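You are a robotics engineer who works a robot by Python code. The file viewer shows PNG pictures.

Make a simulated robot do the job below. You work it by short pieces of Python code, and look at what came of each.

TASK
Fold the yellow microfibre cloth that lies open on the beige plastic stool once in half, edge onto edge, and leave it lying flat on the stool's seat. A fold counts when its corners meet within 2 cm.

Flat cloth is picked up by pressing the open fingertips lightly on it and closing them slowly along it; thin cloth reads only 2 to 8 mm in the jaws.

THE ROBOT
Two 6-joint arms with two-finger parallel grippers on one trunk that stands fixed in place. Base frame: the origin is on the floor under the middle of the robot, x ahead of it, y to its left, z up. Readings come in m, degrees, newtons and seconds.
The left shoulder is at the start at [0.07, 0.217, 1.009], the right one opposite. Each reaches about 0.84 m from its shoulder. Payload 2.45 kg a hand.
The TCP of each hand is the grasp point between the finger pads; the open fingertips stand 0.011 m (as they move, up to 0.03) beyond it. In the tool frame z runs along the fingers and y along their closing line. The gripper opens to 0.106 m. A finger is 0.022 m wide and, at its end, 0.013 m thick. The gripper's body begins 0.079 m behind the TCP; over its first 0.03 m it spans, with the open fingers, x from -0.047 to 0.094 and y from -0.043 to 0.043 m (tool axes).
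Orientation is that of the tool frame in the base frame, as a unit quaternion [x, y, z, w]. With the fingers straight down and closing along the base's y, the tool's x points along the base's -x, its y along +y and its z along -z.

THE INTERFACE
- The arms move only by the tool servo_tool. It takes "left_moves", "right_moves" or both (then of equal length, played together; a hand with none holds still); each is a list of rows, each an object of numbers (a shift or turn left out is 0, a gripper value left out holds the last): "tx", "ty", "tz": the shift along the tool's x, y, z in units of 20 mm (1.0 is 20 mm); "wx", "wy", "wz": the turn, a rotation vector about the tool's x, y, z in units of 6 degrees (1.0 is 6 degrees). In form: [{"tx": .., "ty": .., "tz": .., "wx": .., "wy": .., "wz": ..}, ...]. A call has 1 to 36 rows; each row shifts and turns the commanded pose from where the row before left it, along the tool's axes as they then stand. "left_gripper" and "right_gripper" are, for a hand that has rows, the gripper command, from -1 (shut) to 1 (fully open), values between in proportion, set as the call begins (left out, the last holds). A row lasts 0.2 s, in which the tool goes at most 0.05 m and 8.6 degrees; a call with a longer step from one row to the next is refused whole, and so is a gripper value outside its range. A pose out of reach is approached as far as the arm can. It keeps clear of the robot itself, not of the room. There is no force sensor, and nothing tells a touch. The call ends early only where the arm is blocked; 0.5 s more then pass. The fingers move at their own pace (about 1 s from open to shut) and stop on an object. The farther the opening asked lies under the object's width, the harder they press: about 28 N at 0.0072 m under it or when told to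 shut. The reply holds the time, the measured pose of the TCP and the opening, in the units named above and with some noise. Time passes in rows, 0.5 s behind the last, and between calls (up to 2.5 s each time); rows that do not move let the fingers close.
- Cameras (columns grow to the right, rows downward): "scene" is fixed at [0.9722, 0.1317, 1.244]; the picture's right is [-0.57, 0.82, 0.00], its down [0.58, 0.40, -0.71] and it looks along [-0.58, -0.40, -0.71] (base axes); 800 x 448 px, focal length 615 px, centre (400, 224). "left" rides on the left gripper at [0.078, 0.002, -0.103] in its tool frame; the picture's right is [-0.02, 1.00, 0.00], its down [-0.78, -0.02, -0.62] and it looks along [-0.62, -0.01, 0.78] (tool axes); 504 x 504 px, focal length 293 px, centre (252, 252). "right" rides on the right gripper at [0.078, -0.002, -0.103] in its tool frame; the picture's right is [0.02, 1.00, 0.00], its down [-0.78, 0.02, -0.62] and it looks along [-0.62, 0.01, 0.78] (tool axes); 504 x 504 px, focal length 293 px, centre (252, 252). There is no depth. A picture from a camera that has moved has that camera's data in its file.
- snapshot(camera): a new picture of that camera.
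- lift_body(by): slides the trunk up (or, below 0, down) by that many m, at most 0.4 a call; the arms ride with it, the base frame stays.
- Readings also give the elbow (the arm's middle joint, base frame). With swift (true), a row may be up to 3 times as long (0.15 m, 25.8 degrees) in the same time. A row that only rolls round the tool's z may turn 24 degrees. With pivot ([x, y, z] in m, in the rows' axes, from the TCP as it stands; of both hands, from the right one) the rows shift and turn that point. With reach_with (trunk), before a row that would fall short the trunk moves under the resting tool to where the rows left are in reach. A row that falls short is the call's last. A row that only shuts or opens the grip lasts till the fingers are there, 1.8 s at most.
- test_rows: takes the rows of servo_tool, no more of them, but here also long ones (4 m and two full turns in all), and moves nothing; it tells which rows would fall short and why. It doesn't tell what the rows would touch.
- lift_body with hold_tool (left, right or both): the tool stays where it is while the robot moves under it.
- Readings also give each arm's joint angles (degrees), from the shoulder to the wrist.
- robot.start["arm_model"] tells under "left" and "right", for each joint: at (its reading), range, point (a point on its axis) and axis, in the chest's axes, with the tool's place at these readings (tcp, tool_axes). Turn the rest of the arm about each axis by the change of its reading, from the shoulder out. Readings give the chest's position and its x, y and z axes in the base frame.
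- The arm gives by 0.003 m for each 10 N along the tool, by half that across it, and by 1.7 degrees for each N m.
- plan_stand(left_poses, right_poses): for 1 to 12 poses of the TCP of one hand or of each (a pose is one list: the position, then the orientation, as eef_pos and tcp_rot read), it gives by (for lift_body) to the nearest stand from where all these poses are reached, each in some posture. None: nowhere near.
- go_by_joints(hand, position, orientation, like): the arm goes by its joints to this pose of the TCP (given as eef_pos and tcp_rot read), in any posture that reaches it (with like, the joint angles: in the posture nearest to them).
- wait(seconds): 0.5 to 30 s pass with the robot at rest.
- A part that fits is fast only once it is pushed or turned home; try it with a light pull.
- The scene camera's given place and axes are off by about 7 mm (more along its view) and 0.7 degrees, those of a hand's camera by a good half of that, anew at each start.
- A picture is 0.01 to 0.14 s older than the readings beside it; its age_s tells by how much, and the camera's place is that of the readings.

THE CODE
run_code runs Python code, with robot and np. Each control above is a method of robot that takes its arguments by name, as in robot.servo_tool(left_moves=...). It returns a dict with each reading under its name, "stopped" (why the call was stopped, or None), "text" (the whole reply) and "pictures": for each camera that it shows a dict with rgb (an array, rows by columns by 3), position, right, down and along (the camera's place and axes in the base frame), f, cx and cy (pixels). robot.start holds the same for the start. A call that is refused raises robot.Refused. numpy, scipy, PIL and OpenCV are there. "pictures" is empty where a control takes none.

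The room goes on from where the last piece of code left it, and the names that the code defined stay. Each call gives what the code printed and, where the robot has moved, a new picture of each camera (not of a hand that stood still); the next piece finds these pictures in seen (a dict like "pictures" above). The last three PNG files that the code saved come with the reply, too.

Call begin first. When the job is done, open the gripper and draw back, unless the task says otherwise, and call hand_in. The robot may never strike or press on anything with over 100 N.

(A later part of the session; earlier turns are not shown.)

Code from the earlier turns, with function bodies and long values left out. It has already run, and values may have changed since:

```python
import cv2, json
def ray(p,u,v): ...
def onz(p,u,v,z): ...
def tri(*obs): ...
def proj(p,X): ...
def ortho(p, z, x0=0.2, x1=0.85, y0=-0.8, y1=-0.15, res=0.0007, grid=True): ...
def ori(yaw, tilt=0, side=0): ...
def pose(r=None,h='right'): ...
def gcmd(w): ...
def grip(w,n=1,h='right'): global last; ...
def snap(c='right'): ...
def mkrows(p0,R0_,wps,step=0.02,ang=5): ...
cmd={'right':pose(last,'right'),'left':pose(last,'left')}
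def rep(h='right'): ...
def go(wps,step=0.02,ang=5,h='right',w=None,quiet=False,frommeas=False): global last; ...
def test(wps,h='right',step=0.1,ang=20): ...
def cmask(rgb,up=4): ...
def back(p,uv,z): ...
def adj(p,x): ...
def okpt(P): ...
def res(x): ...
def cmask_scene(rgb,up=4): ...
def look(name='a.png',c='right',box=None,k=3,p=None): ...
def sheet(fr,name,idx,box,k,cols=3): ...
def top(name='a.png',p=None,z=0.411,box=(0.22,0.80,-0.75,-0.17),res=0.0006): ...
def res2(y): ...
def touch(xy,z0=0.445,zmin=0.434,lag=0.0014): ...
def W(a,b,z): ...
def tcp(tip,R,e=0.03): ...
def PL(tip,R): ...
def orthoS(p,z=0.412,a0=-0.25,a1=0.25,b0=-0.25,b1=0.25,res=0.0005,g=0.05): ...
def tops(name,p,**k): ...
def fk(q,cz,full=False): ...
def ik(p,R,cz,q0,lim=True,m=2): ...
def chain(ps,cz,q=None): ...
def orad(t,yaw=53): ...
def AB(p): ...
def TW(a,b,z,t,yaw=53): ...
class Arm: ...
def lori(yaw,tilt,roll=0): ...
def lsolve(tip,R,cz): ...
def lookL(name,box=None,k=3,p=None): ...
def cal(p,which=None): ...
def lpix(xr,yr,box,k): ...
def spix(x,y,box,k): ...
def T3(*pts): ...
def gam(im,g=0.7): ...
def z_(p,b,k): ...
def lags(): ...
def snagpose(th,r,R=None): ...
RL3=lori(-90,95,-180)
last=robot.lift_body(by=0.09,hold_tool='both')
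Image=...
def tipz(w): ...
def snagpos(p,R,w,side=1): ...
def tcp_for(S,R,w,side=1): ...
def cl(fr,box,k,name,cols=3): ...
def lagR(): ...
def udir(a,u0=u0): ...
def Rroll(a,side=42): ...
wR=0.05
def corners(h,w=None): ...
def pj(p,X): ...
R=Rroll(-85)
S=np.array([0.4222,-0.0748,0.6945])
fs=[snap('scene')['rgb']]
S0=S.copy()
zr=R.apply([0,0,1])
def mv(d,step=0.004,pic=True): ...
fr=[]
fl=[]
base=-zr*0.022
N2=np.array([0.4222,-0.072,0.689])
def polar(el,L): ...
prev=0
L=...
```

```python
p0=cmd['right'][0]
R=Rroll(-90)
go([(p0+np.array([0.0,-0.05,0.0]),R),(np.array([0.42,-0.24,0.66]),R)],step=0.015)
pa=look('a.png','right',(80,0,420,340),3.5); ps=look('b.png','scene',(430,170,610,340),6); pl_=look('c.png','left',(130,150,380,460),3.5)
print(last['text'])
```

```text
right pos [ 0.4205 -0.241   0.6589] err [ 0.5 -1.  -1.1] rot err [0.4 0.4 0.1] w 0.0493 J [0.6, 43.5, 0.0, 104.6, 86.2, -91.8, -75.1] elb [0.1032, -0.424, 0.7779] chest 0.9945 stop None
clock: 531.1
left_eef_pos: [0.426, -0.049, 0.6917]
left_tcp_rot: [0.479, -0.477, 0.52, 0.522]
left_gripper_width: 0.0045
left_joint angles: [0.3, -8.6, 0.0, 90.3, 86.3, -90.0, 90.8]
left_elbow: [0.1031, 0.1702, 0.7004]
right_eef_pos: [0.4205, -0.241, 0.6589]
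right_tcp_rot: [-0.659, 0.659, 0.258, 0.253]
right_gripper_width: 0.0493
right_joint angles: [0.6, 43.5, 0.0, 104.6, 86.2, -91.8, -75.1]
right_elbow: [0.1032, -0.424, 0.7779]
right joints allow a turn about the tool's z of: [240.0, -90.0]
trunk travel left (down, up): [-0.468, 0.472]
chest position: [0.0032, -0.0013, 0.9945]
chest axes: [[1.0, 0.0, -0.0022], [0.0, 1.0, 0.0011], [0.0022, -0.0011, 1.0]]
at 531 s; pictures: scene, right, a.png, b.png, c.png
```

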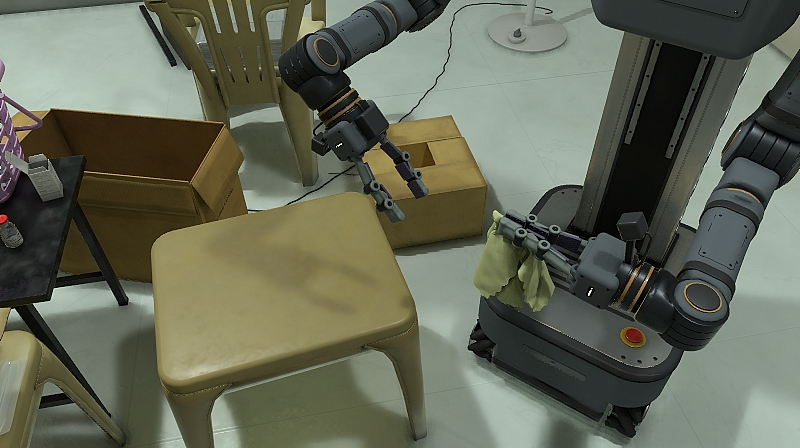

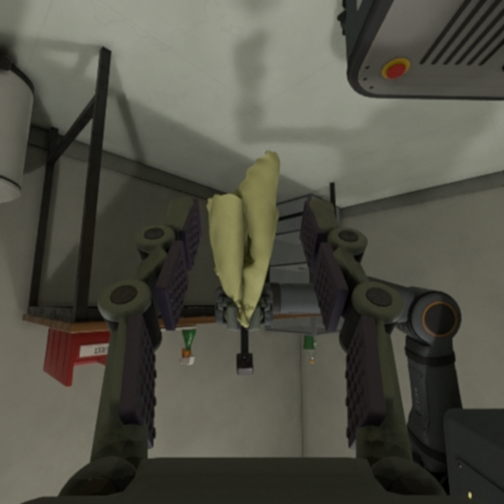

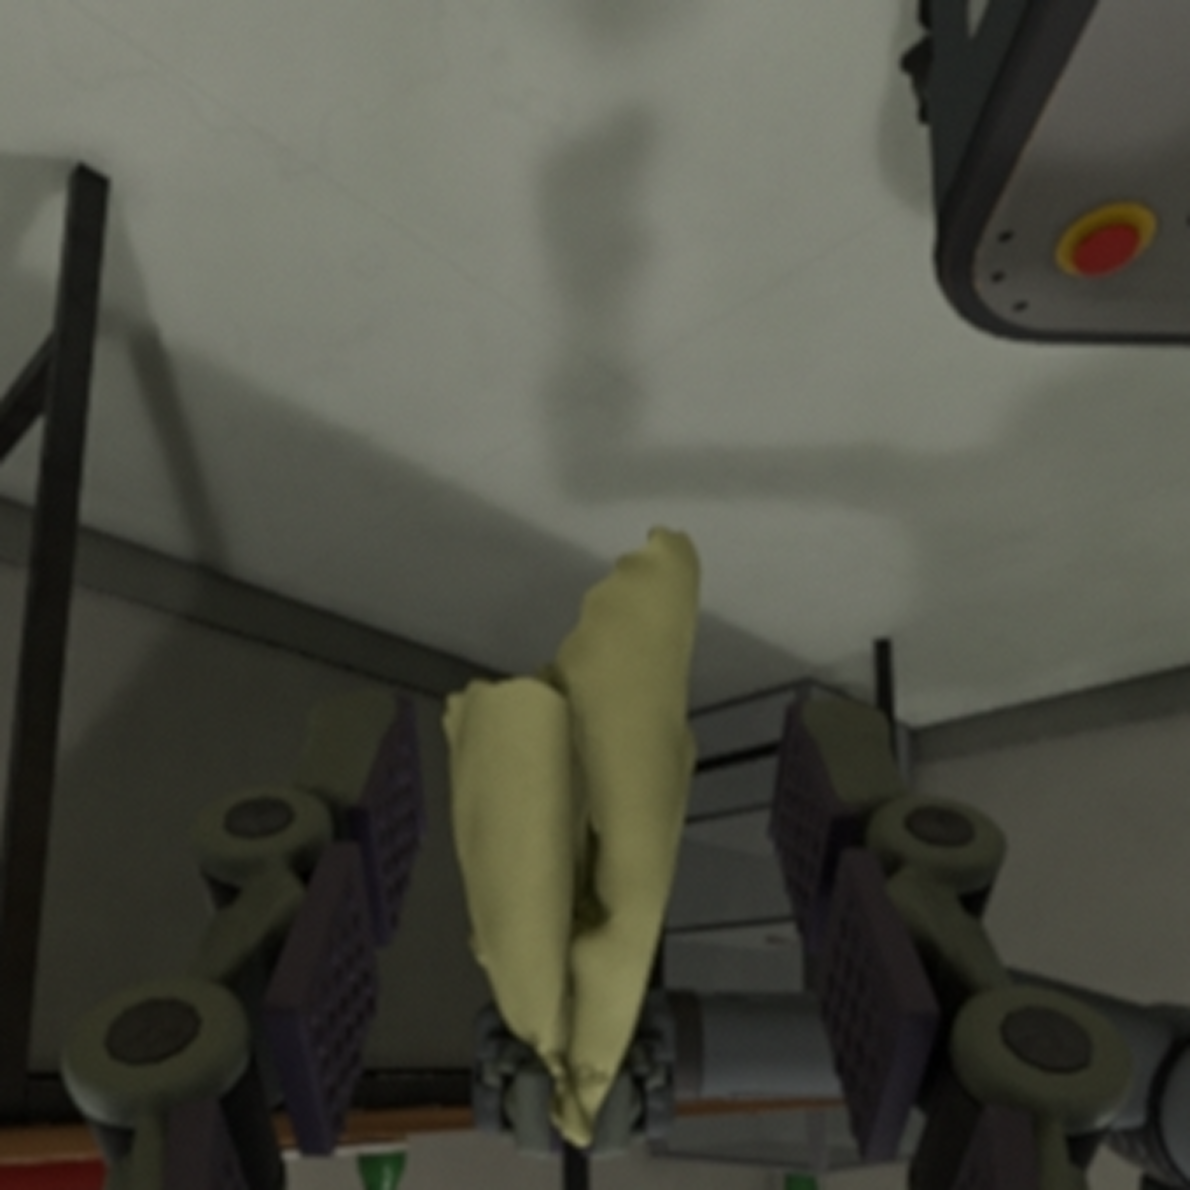

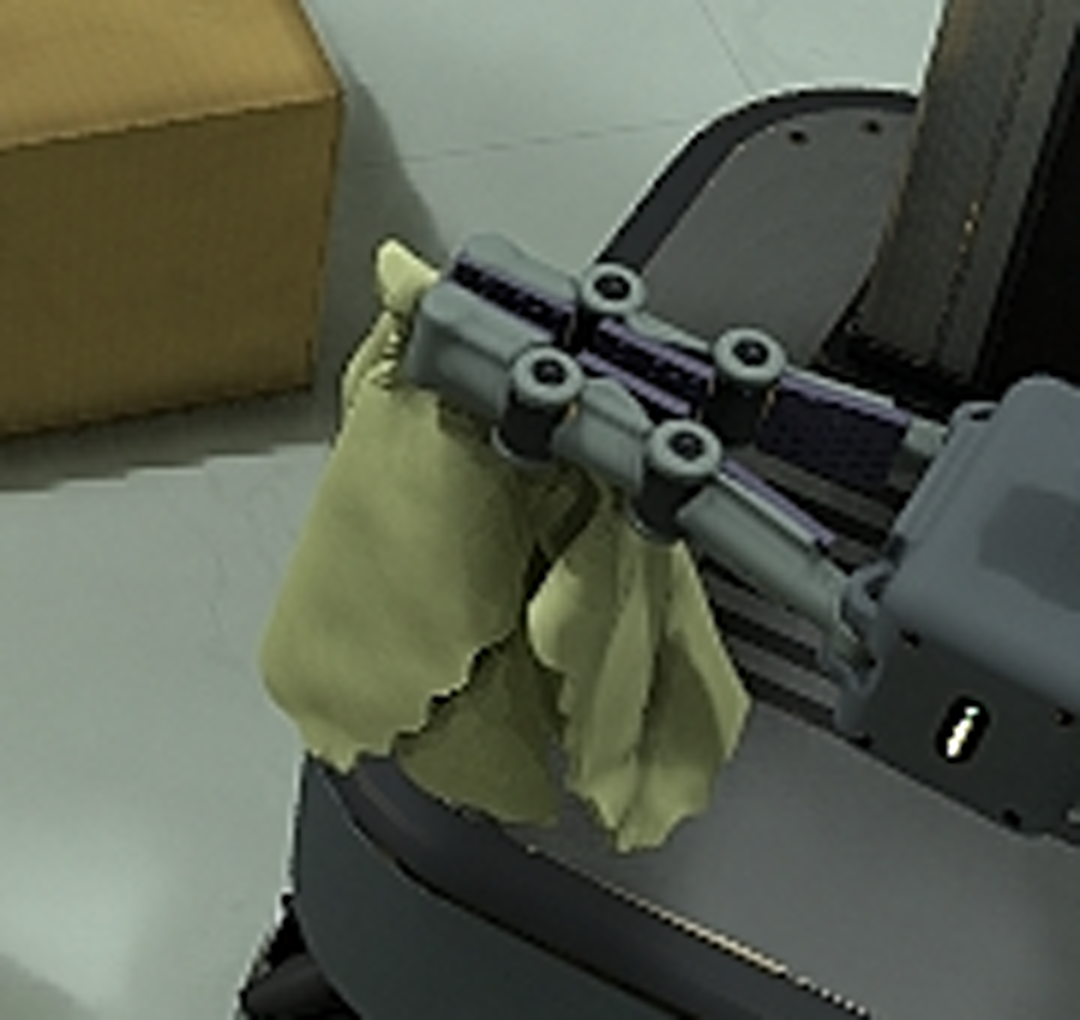

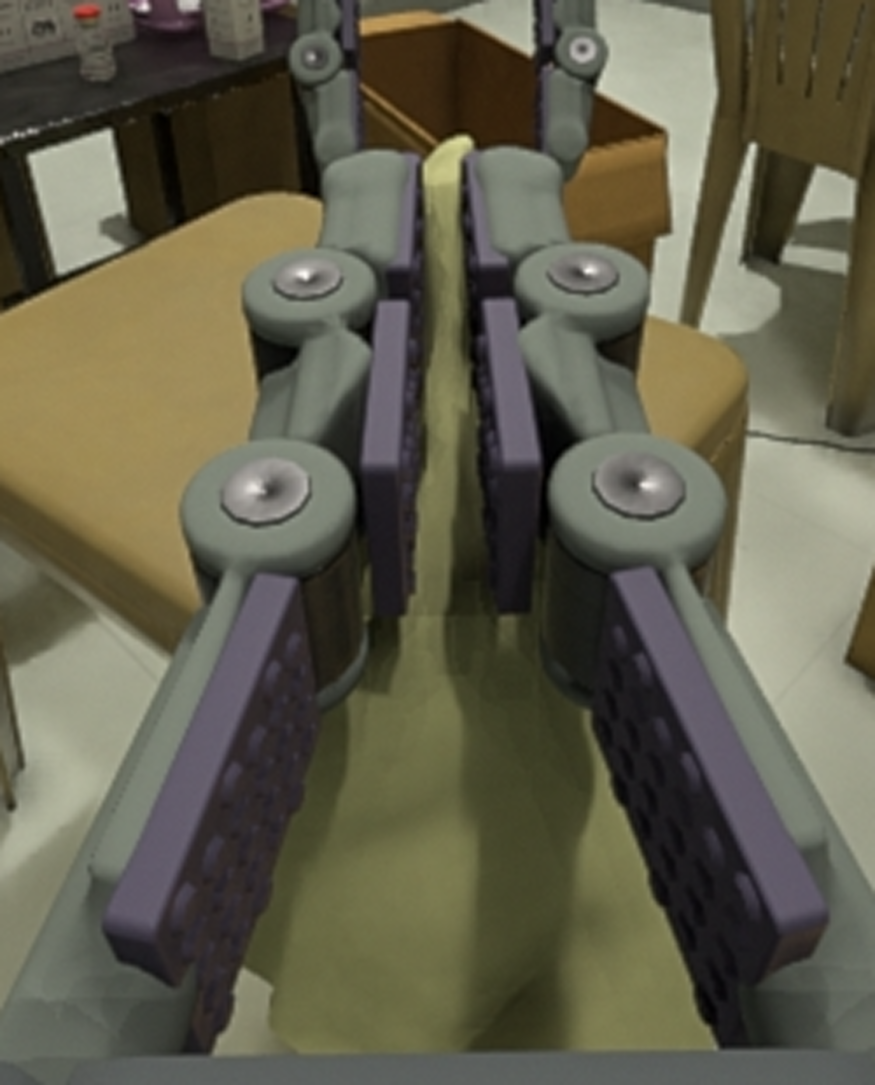

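```python
for z in (0.78,0.82,0.86):
    print(z,test([(np.array([0.42,-0.05,z]),RL3)],'left',0.02,5))
for sd,z in ((75,0.66),(90,0.64),(105,0.64),(90,0.68)):
    print(sd,z,test([(np.array([0.42,-0.20,z]),Rroll(-90,sd))],'right',0.02,5))
```

```text
left hand would fall short: row 3, 4, 5 (row 3: the arm would meet the robot's body; short by 0.009 m and 0.0 degrees; the last pose is in reach with the trunk moved by 0.05 m; with reach_with the robot looks for a place from which the rows are in reach)
0.78 None
left hand would fall short: row 3, 4, 5, 6, 7 (row 3: the arm would meet the robot's body; short by 0.009 m and 0.0 degrees; the last pose is in reach with the trunk moved by 0.1 m; with reach_with the robot looks for a place from which the rows are in reach)
0.82 None
left hand would fall short: row 3, 4, 5, 6, 7, 8, 9 (row 3: the arm would meet the robot's body; short by 0.009 m and 0.0 degrees; the last pose is in reach with the trunk moved by 0.15 m; with reach_with the robot looks for a place from which the rows are in reach)
0.86 None
every row is in reach
75 0.66 None
every row is in reach
90 0.64 None
every row is in reach
105 0.64 None
every row is in reach
90 0.68 None
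at 531 s; pictures: scene
```

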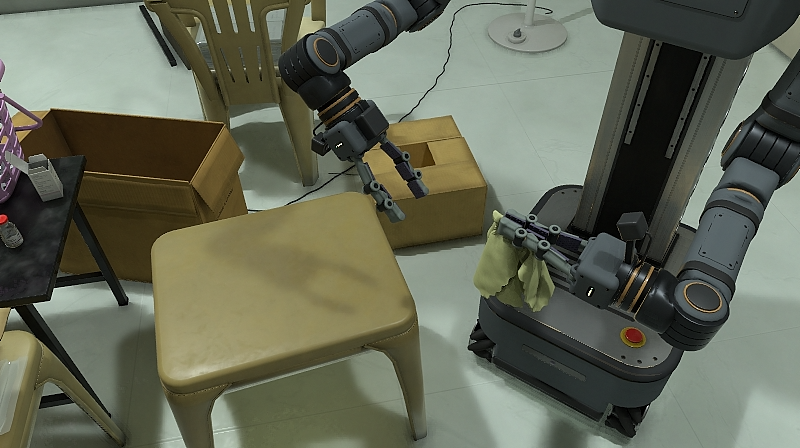

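```python
def lift(by,hold=None):
    global last
    c0=last['chest position'][2]
    last=robot.lift_body(by=by,**({'hold_tool':hold} if hold else {}))
    dz=last['chest position'][2]-c0
    for h in ('left','right'):
        if hold not in (h,'both'): cmd[h]=(cmd[h][0]+np.array([0,0,dz]),cmd[h][1])
    print('lifted',dz,last['stopped']); rep('left');rep('right')
lift(0.12)
for sd,z in ((90,0.62),(105,0.62),(120,0.62)):
    print(sd,z);test([(np.array([0.42,-0.17,z]),Rroll(-90,sd))],'right',0.02,5)
go([(np.array([0.42,-0.22,0.66]),Rroll(-90,80)),(np.array([0.42,-0.17,0.63]),Rroll(-90,90))],step=0.02,w=0.09)
pa=look('a.png','right',(80,100,420,440),3.5); ps=look('b.png','scene',(400,100,620,340),5)
```

```text
lifted 0.1188999999999999 None
left pos [ 0.4259 -0.0493  0.8111] err [-0.8  0.7  2.2] rot err [ 0.2  0.3 -0. ] w 0.0045 J [0.4, -8.6, 0.0, 90.0, 86.3, -90.0, 90.7] elb [0.1025, 0.1689, 0.8222] chest 1.1134 stop None
right pos [ 0.4209 -0.2405  0.7782] err [ 0.9 -0.5 -0.7] rot err [0.4 0.3 0.2] w 0.0493 J [0.5, 43.6, 0.0, 104.6, 86.1, -91.6, -75.1] elb [0.1028, -0.4203, 0.8987] chest 1.1134 stop None
90 0.62
right hand would fall short: row 10 (row 10: the arm is stretched; short by 0.005 m and 1.0 degrees; the last pose is in reach with the trunk moved by -0.1 m; with reach_with the robot looks for a place from which the rows are in reach)
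105 0.62
right hand would fall short: row 11, 12, 13 (row 11: the arm is stretched; short by 0.004 m and 1.0 degrees; the last pose is in reach with the trunk moved by -0.15 m; with reach_with the robot looks for a place from which the rows are in reach)
120 0.62
right hand would fall short: row 12, 13, 14, 15, 16 (row 12: joint 5 at its end (1 is at the shoulder); short by 0.006 m and 2.0 degrees; the last pose is in reach with the trunk moved by -0.2 m; with reach_with the robot looks for a place from which the rows are in reach)
right pos [ 0.4198 -0.1687  0.6299] err [-0.2  1.3 -0.1] rot err [0.3 0.2 0.1] w 0.0896 J [25.2, 16.1, 0.0, 19.4, 95.7, -105.3, -134.5] elb [0.2167, -0.2973, 0.8672] chest 1.1149 stop None
at 536 s; pictures: scene, right, left, a.png, b.png
```

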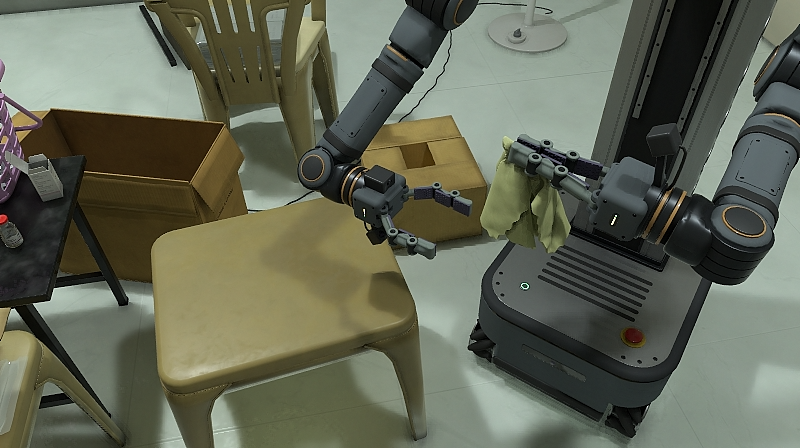

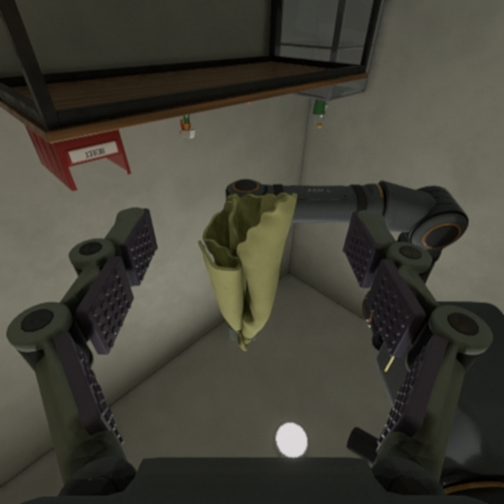

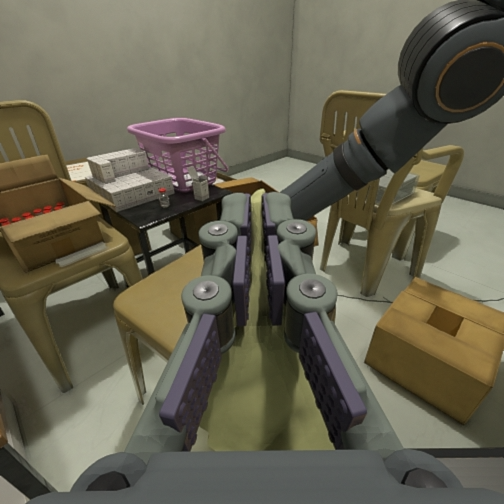

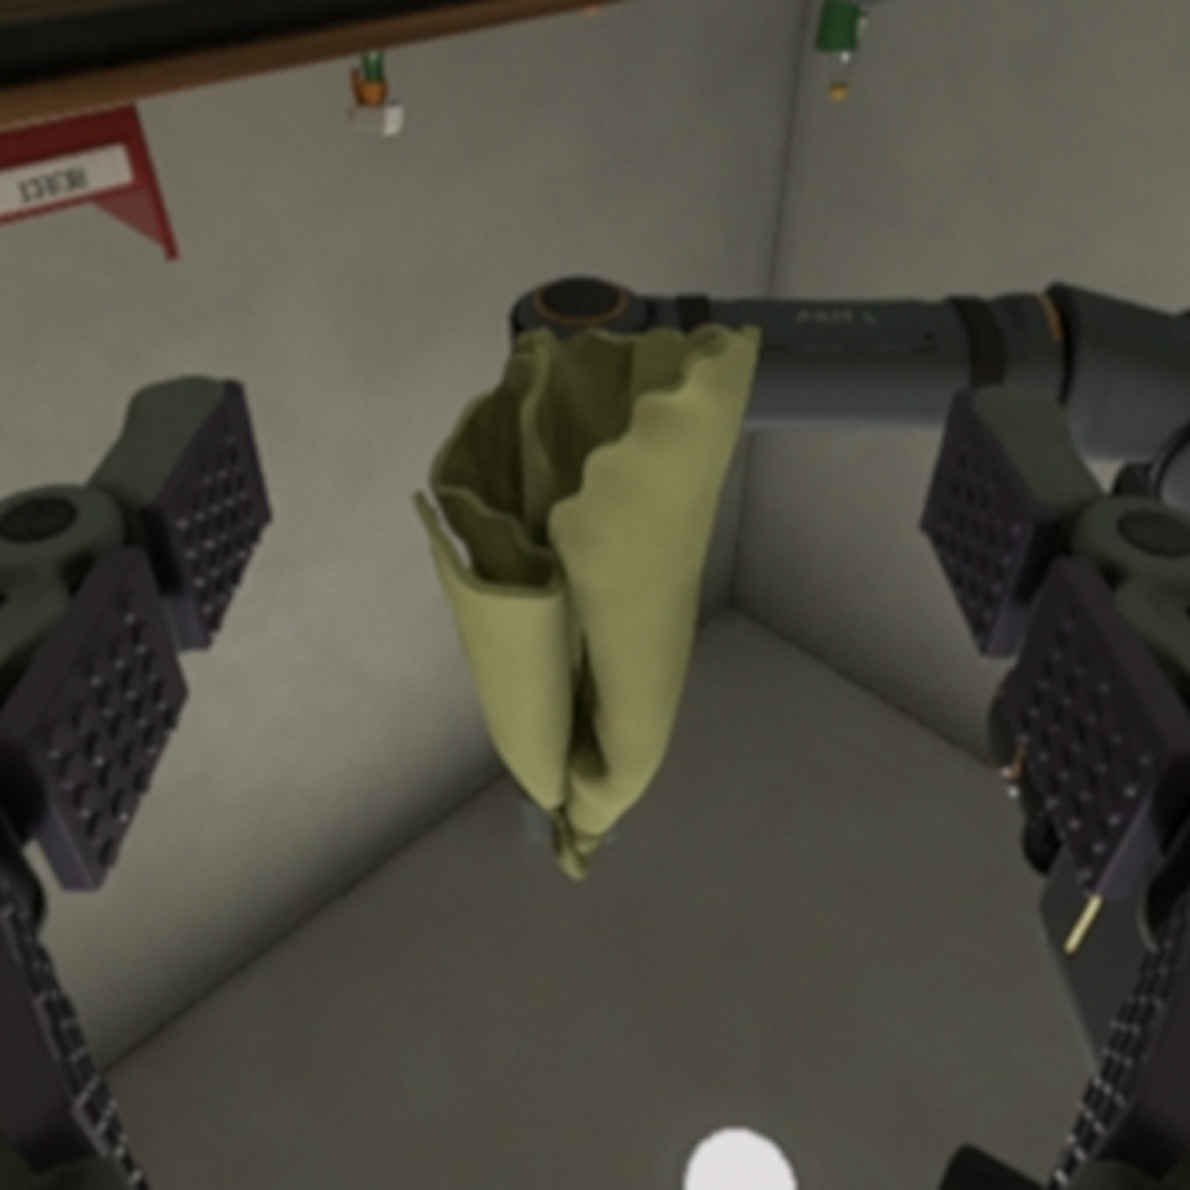

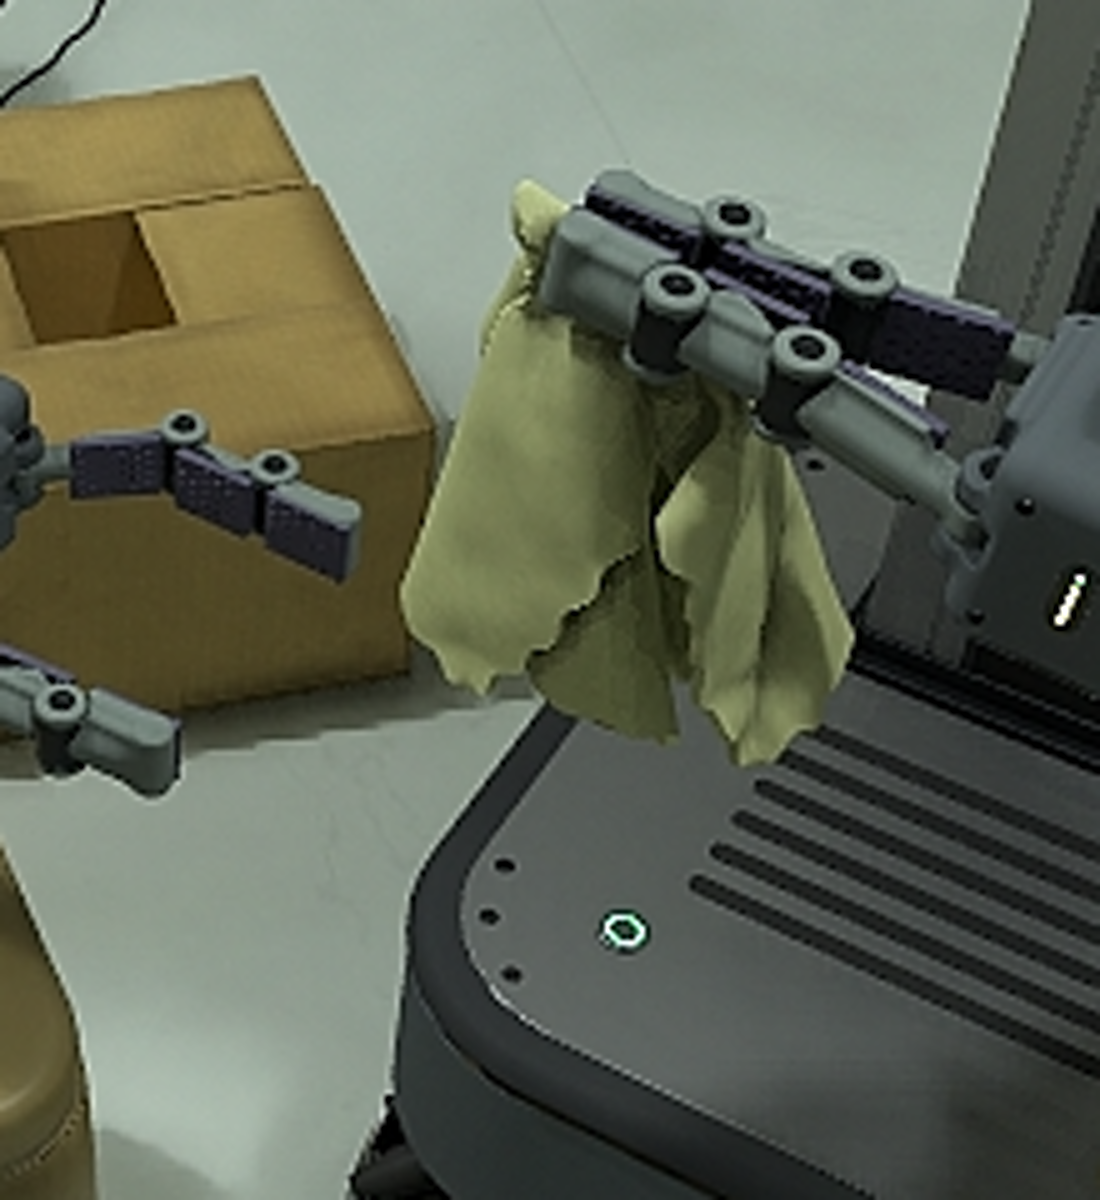

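```python
obs=[pa]
for P_ in [(0.36,-0.13,0.635),(0.40,-0.10,0.63)]:
    test([(np.array(P_),Rroll(-90,90))],'right',0.02,5)
go([(np.array([0.35,-0.135,0.63]),Rroll(-90,90))],step=0.02); pb=look('a.png','right',(150,130,450,430),4)
go([(np.array([0.40,-0.10,0.625]),Rroll(-90,90))],step=0.02); pc=look('b.png','right',(120,170,420,470),4)
```

```text
every row is in reach
every row is in reach
right pos [ 0.3507 -0.1332  0.6299] err [ 0.7  1.8 -0.1] rot err [ 0.2  0.3 -0.1] w 0.0896 J [-0.3, 15.4, 0.0, 56.5, 103.1, -98.5, -122.8] elb [0.1001, -0.2962, 0.8278] chest 1.1149 stop None
right pos [ 0.4007 -0.0976  0.6268] err [0.7 2.4 1.8] rot err [0.3 0.2 0.1] w 0.0896 J [10.8, 10.3, 0.0, 43.8, 97.3, -97.6, -124.8] elb [0.1532, -0.2733, 0.8356] chest 1.1149 stop None
at 539 s; pictures: scene, right, a.png, b.png
```

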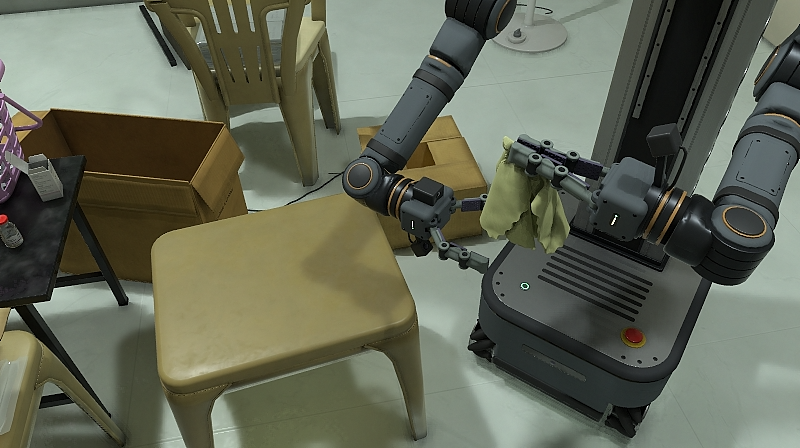

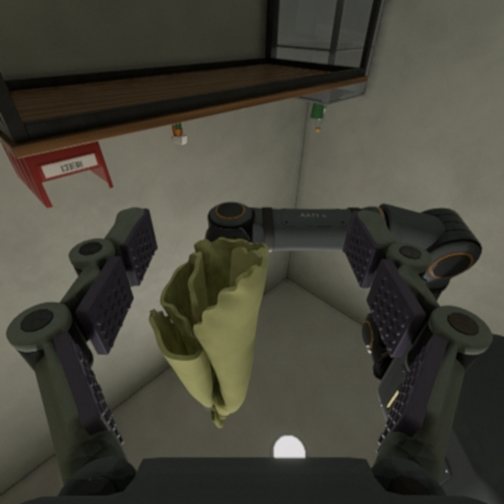

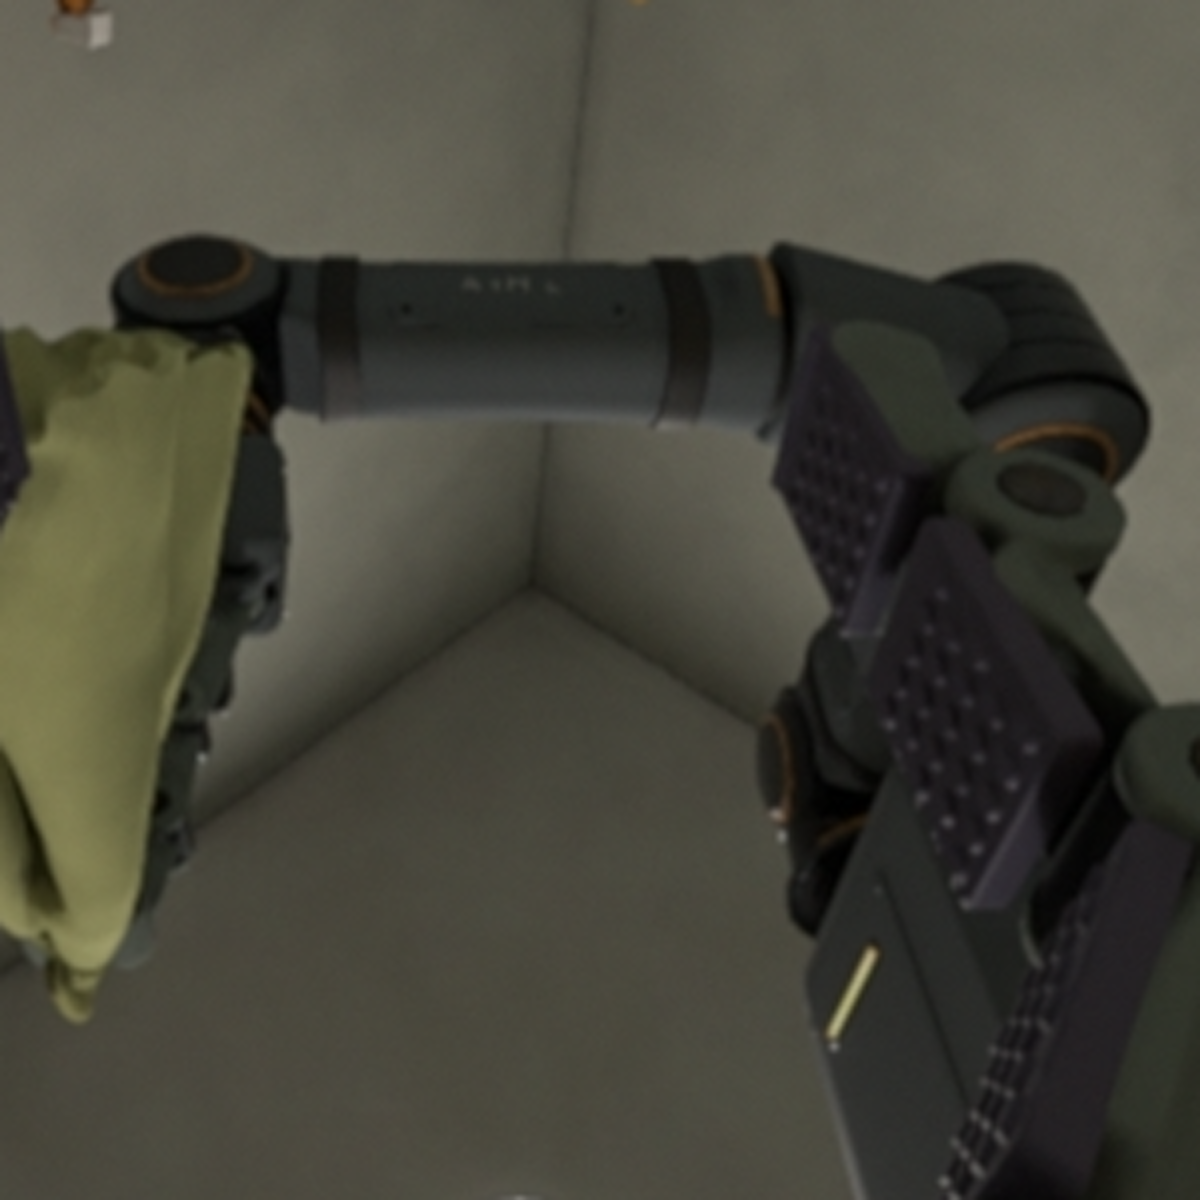

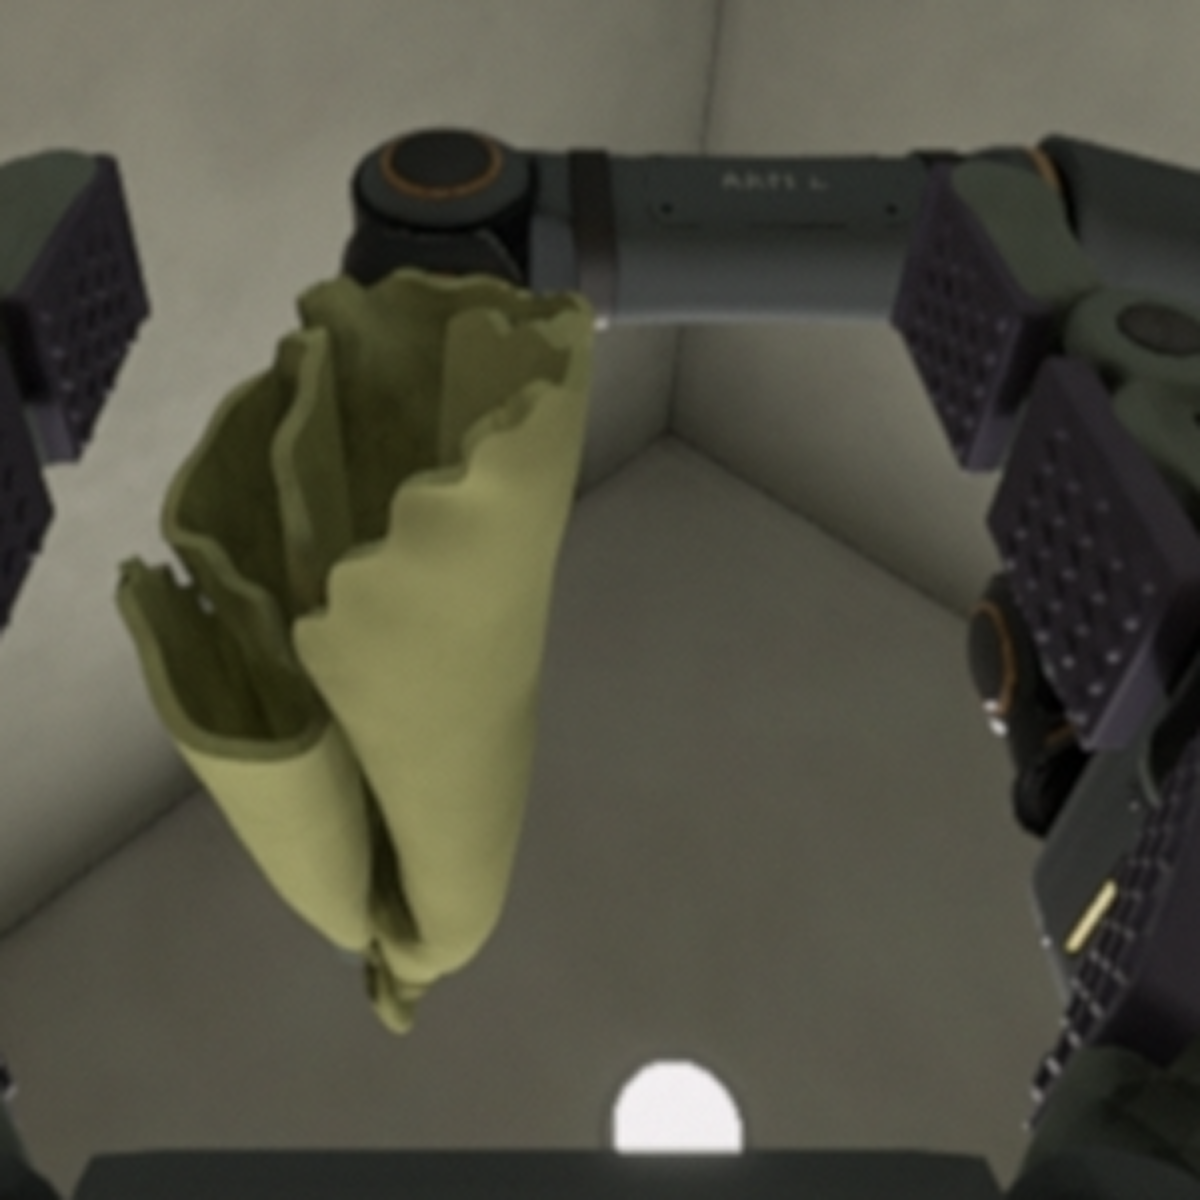

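```python
A_,B_,C_=cal(pa),cal(pb),cal(pc)
print('corner',tri((A_,296,194),(B_,209,217),(C_,264,244.5)))
fa=lambda u,v:(A_,80+u/3.5,100+v/3.5); fc=lambda u,v:(C_,120+u/4,170+v/4)
for a,c in [((700,357),(470,435)),((640,400),(400,495)),((590,455),(335,570)),((552,510),(298,630)),((420,495),(128,565)),((530,340),(310,335))]:
    print(tri(fa(*a),fc(*c)))
for a,c in [((700,357),(530,385)),((640,400),(470,435)),((590,455),(400,495)),((552,510),(335,570))]:
    print('alt',tri(fa(*a),fc(*c)))
Image.fromarray(np.hstack([cv2.resize(pa['rgb'][170:290,190:310],None,fx=6,fy=6,interpolation=cv2.INTER_CUBIC),cv2.resize(pc['rgb'][225:345,160:280],None,fx=6,fy=6,interpolation=cv2.INTER_CUBIC)])).save('a.png')
look('b.png',box=(80,180,240,340),k=6,p=pb)
```

```text
corner (array([ 0.3852, -0.0307,  0.6741]), [np.float64(0.004380554379469478), np.float64(0.002362585638751079), np.float64(0.006365076160636251)])
(array([ 0.4048, -0.0957,  0.6444]), [np.float64(0.0028183481219986937), np.float64(0.002818348121998771)])
(array([ 0.4142, -0.094 ,  0.6551]), [np.float64(0.0017482586108455518), np.float64(0.0017482586108456732)])
(array([ 0.4231, -0.095 ,  0.6671]), [np.float64(0.0013480896611874954), np.float64(0.001348089661187271)])
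(array([ 0.4304, -0.0912,  0.6838]), [np.float64(0.0008666335992427704), np.float64(0.0008666335992427225)])
(array([ 0.4614, -0.0694,  0.6964]), [np.float64(0.0006440119886777952), np.float64(0.000644011988677902)])
(array([ 0.4356, -0.0414,  0.672 ]), [np.float64(0.0006130348382275567), np.float64(0.0006130348382274651)])
alt (array([ 0.3992, -0.0655,  0.6622]), [np.float64(0.0008015295728450074), np.float64(0.0008015295728450312)])
alt (array([ 0.4096, -0.0583,  0.678 ]), [np.float64(0.0008432956983503676), np.float64(0.0008432956983503219)])
alt (array([ 0.4213, -0.0541,  0.696 ]), [np.float64(0.0004616345107871595), np.float64(0.0004616345107871768)])
alt (array([ 0.4312, -0.0617,  0.7066]), [np.float64(0.00044866763167133235), np.float64(0.0004486676316713719)])
at 539 s; pictures: a.png, b.png
```

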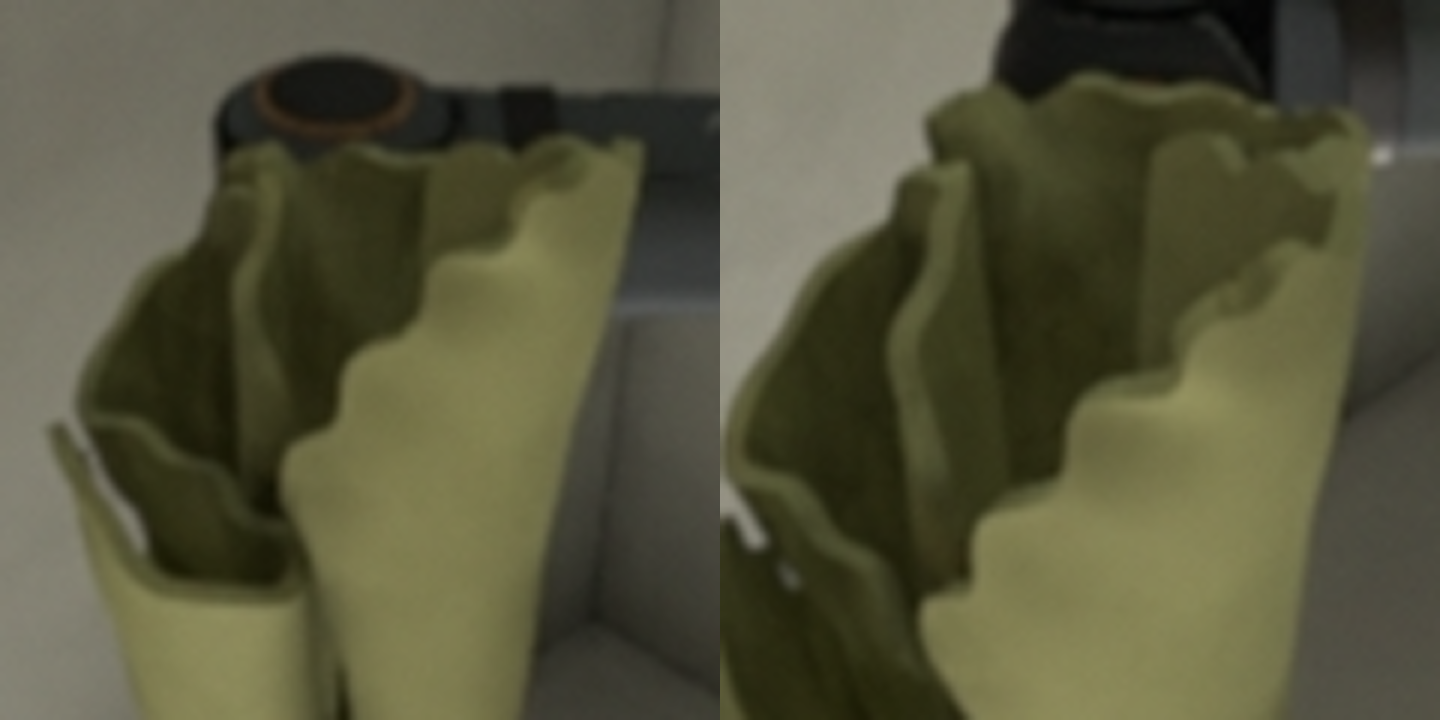

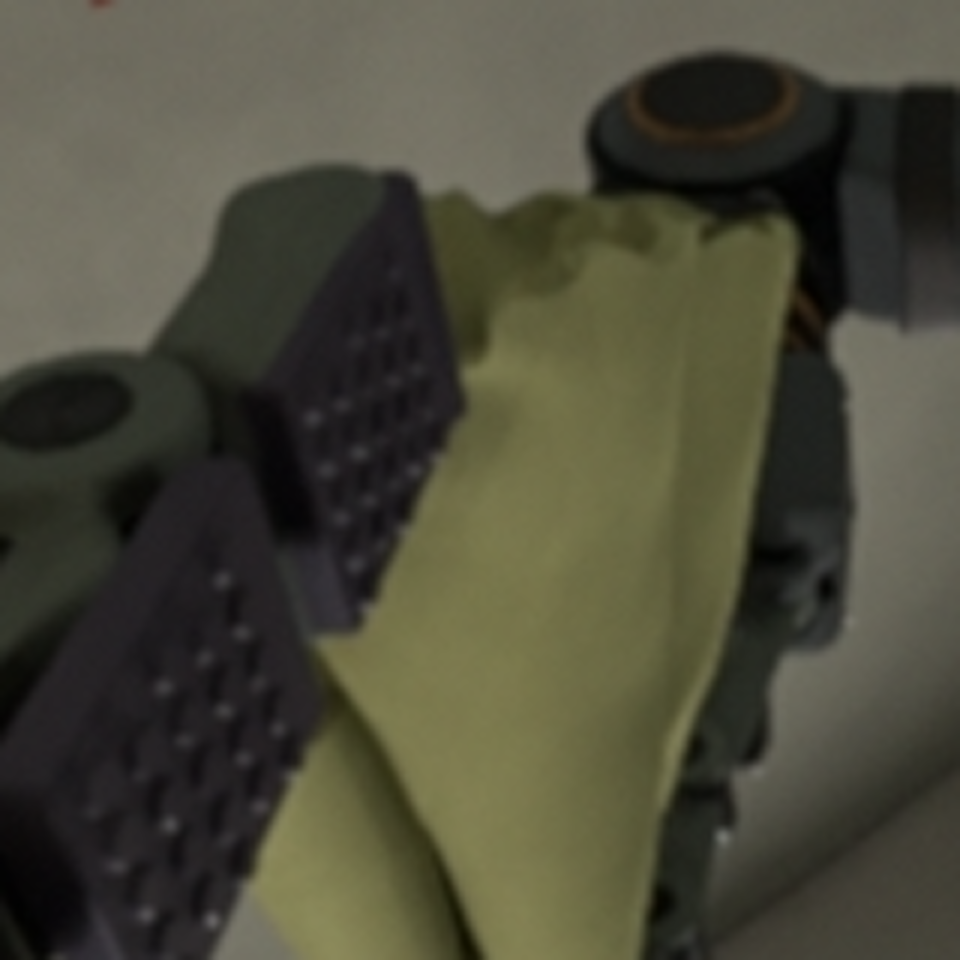

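```python
Sx=cal(ps)
K,res=tri((Sx,400+485/5,100+692/5),fa(420,495),fc(128,565)); print(K,res)
print('hem -y',tri((Sx,400+405/5,100+600/5),fa(500,590),fc(250,755)))
R=Rroll(-90,90)
for sd in (90,100,110):
    Rt=Rroll(-90,sd); test([(tcp(K+[0,0.008,-0.025],Rt),Rt),(tcp(K+[0,0.008,0.008],Rt),Rt)],'right',0.02,5)
```

```text
[ 0.4612 -0.0716  0.6933] [np.float64(0.0020050991028622853), np.float64(0.0017837549628309454), np.float64(0.00037649473548747724)]
hem -y (array([ 0.4386, -0.1062,  0.6896]), [np.float64(0.002947512961236907), np.float64(0.0027479455684525497), np.float64(0.002780291814488328)])
every row is in reach
right hand would fall short: row 4 (row 4: the arm is stretched; short by 0.019 m and 2.0 degrees; another posture of the arm reaches the last pose; with reach_with the robot looks for a place from which the rows are in reach)
right hand would fall short: row 2, 3, 4 (row 2: the arm is stretched; short by 0.008 m and 2.0 degrees; the last pose is in reach with the trunk moved by -0.1 m; with reach_with the robot looks for a place from which the rows are in reach)
at 539 s; pictures: scene
```

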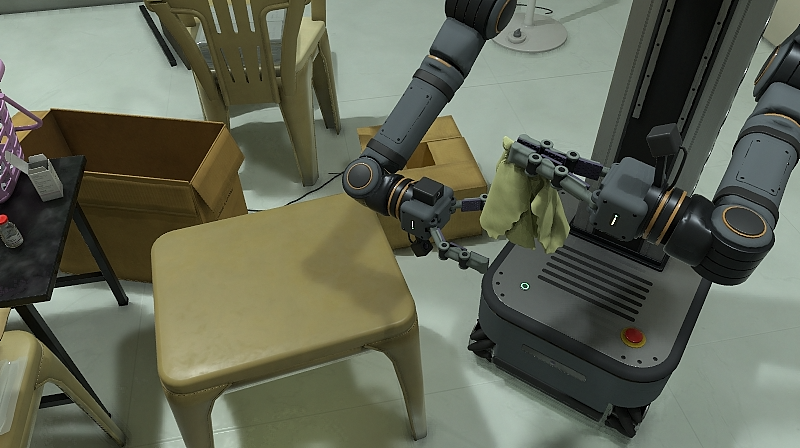

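```python
for b in [(195,219),(187,217),(203,217)]:
    print(b,tri((A_,294,193.5),(B_,*b),(C_,257,251)))
print(tri((A_,296,194),(Sx,534,248)))
go([(np.array([0.395,-0.125,0.652]),R)],step=0.012,w=0.05)
pd=look('a.png','right',(160,130,360,330),6); ps2=look('b.png','scene',(430,150,600,290),6)
```

```text
(195, 219) (array([ 0.3911, -0.0542,  0.6613]), [np.float64(0.004314791634724163), np.float64(0.0022384115805644043), np.float64(0.006215221875578988)])
(187, 217) (array([ 0.3928, -0.064 ,  0.6546]), [np.float64(0.004430054348999758), np.float64(0.000852156957184155), np.float64(0.0052060511975922305)])
(203, 217) (array([ 0.3891, -0.0436,  0.6675]), [np.float64(0.004334307898833061), np.float64(0.0034391033311253973), np.float64(0.00763448214125731)])
(array([ 0.3945, -0.0471,  0.6508]), [np.float64(0.015960780684159126), np.float64(0.015960780684159185)])
right pos [ 0.3958 -0.1232  0.6541] err [0.8 1.8 2.1] rot err [ 0.2  0.2 -0. ] w 0.0496 J [5.8, 14.0, 0.0, 55.0, 101.7, -98.1, -118.2] elb [0.1277, -0.2892, 0.8307] chest 1.1149 stop None
at 540 s; pictures: scene, right, a.png, b.png
```

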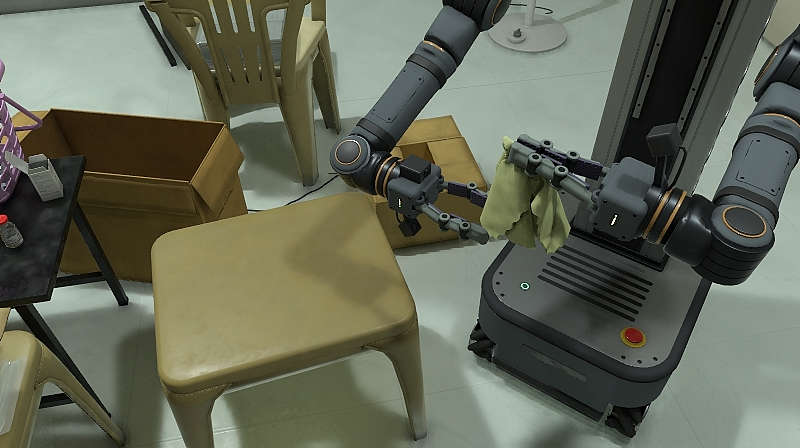

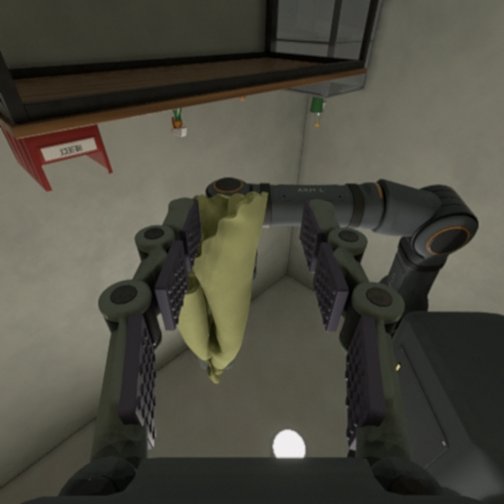

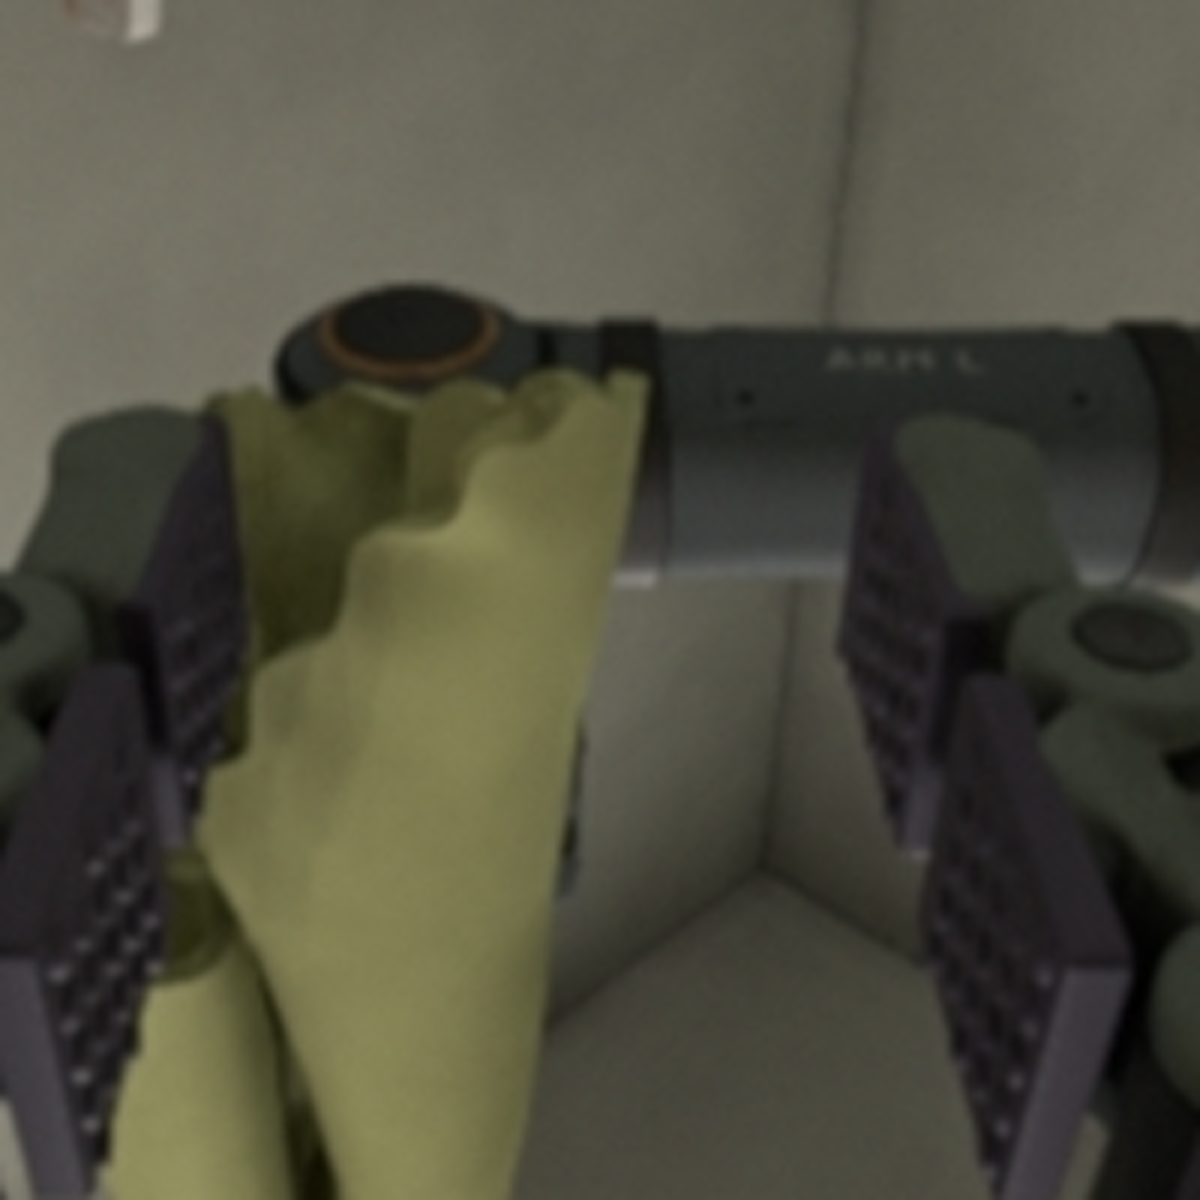

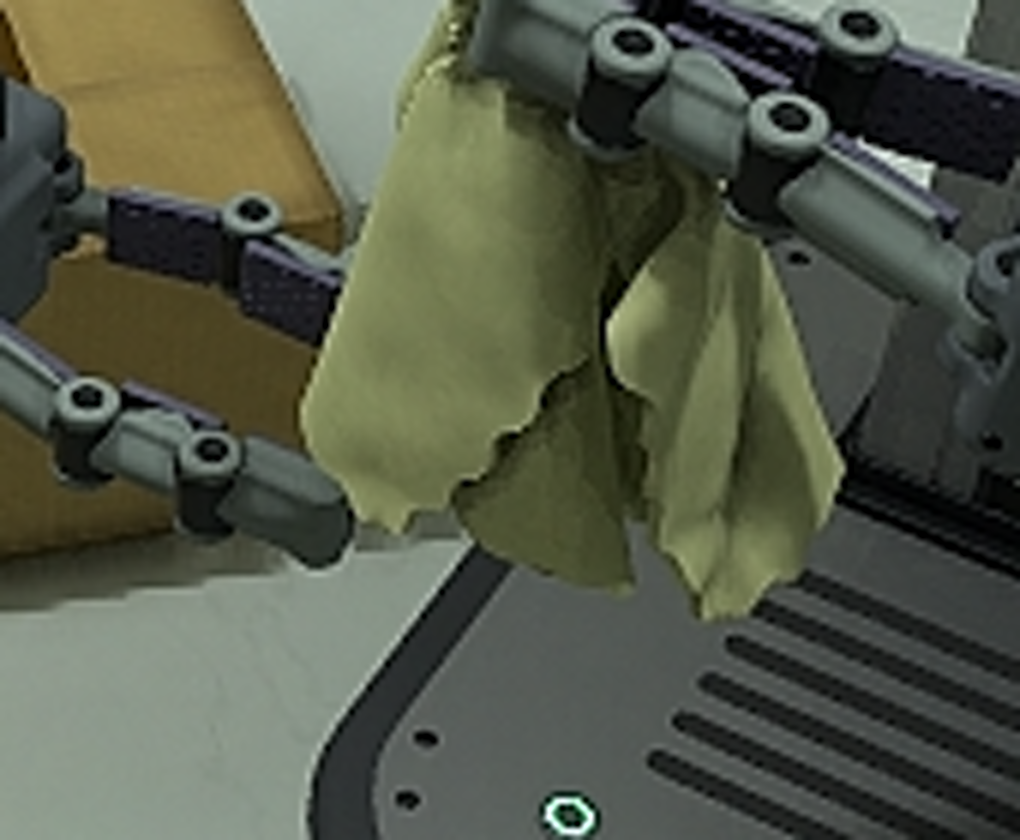

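```python
def epi(src,uv,tgts,zs,name,k=5,half=70):
    o,d=ray(src,*uv); pts=np.array([o+d*((z-o[2])/d[2]) for z in zs]); print(pts.round(3).tolist())
    ims=[]
    for t in tgts:
        q=pj(t,pts); c=q.mean(0).astype(int); x0=int(np.clip(c[0]-half,0,t['rgb'].shape[1]-2*half));y0=int(np.clip(c[1]-half,0,t['rgb'].shape[0]-2*half))
        im=cv2.resize(t['rgb'][y0:y0+2*half,x0:x0+2*half],None,fx=k,fy=k,interpolation=cv2.INTER_CUBIC)
        for z,(u,v) in zip(zs,q):
            cv2.circle(im,(int((u-x0+.5)*k),int((v-y0+.5)*k)),3,(255,0,0),-1); cv2.putText(im,'%d'%round(z*1000),(int((u-x0)*k)+6,int((v-y0)*k)),0,0.45,(255,255,255),1)
        ims.append(im)
    if len(ims)%2: ims.append(np.zeros_like(ims[0]))
    Image.fromarray(np.vstack([np.hstack(ims[i:i+2]) for i in range(0,len(ims),2)])).save(name)
D_=cal(pd)
epi(cal(ps2),(535,248.5),[A_,B_,C_,D_],np.arange(0.64,0.70,0.01),'a.png')
```

```text
[[0.404, -0.038, 0.64], [0.413, -0.036, 0.65], [0.422, -0.033, 0.66], [0.432, -0.03, 0.67], [0.441, -0.027, 0.68], [0.45, -0.025, 0.69]]
at 540 s; pictures: a.png
```

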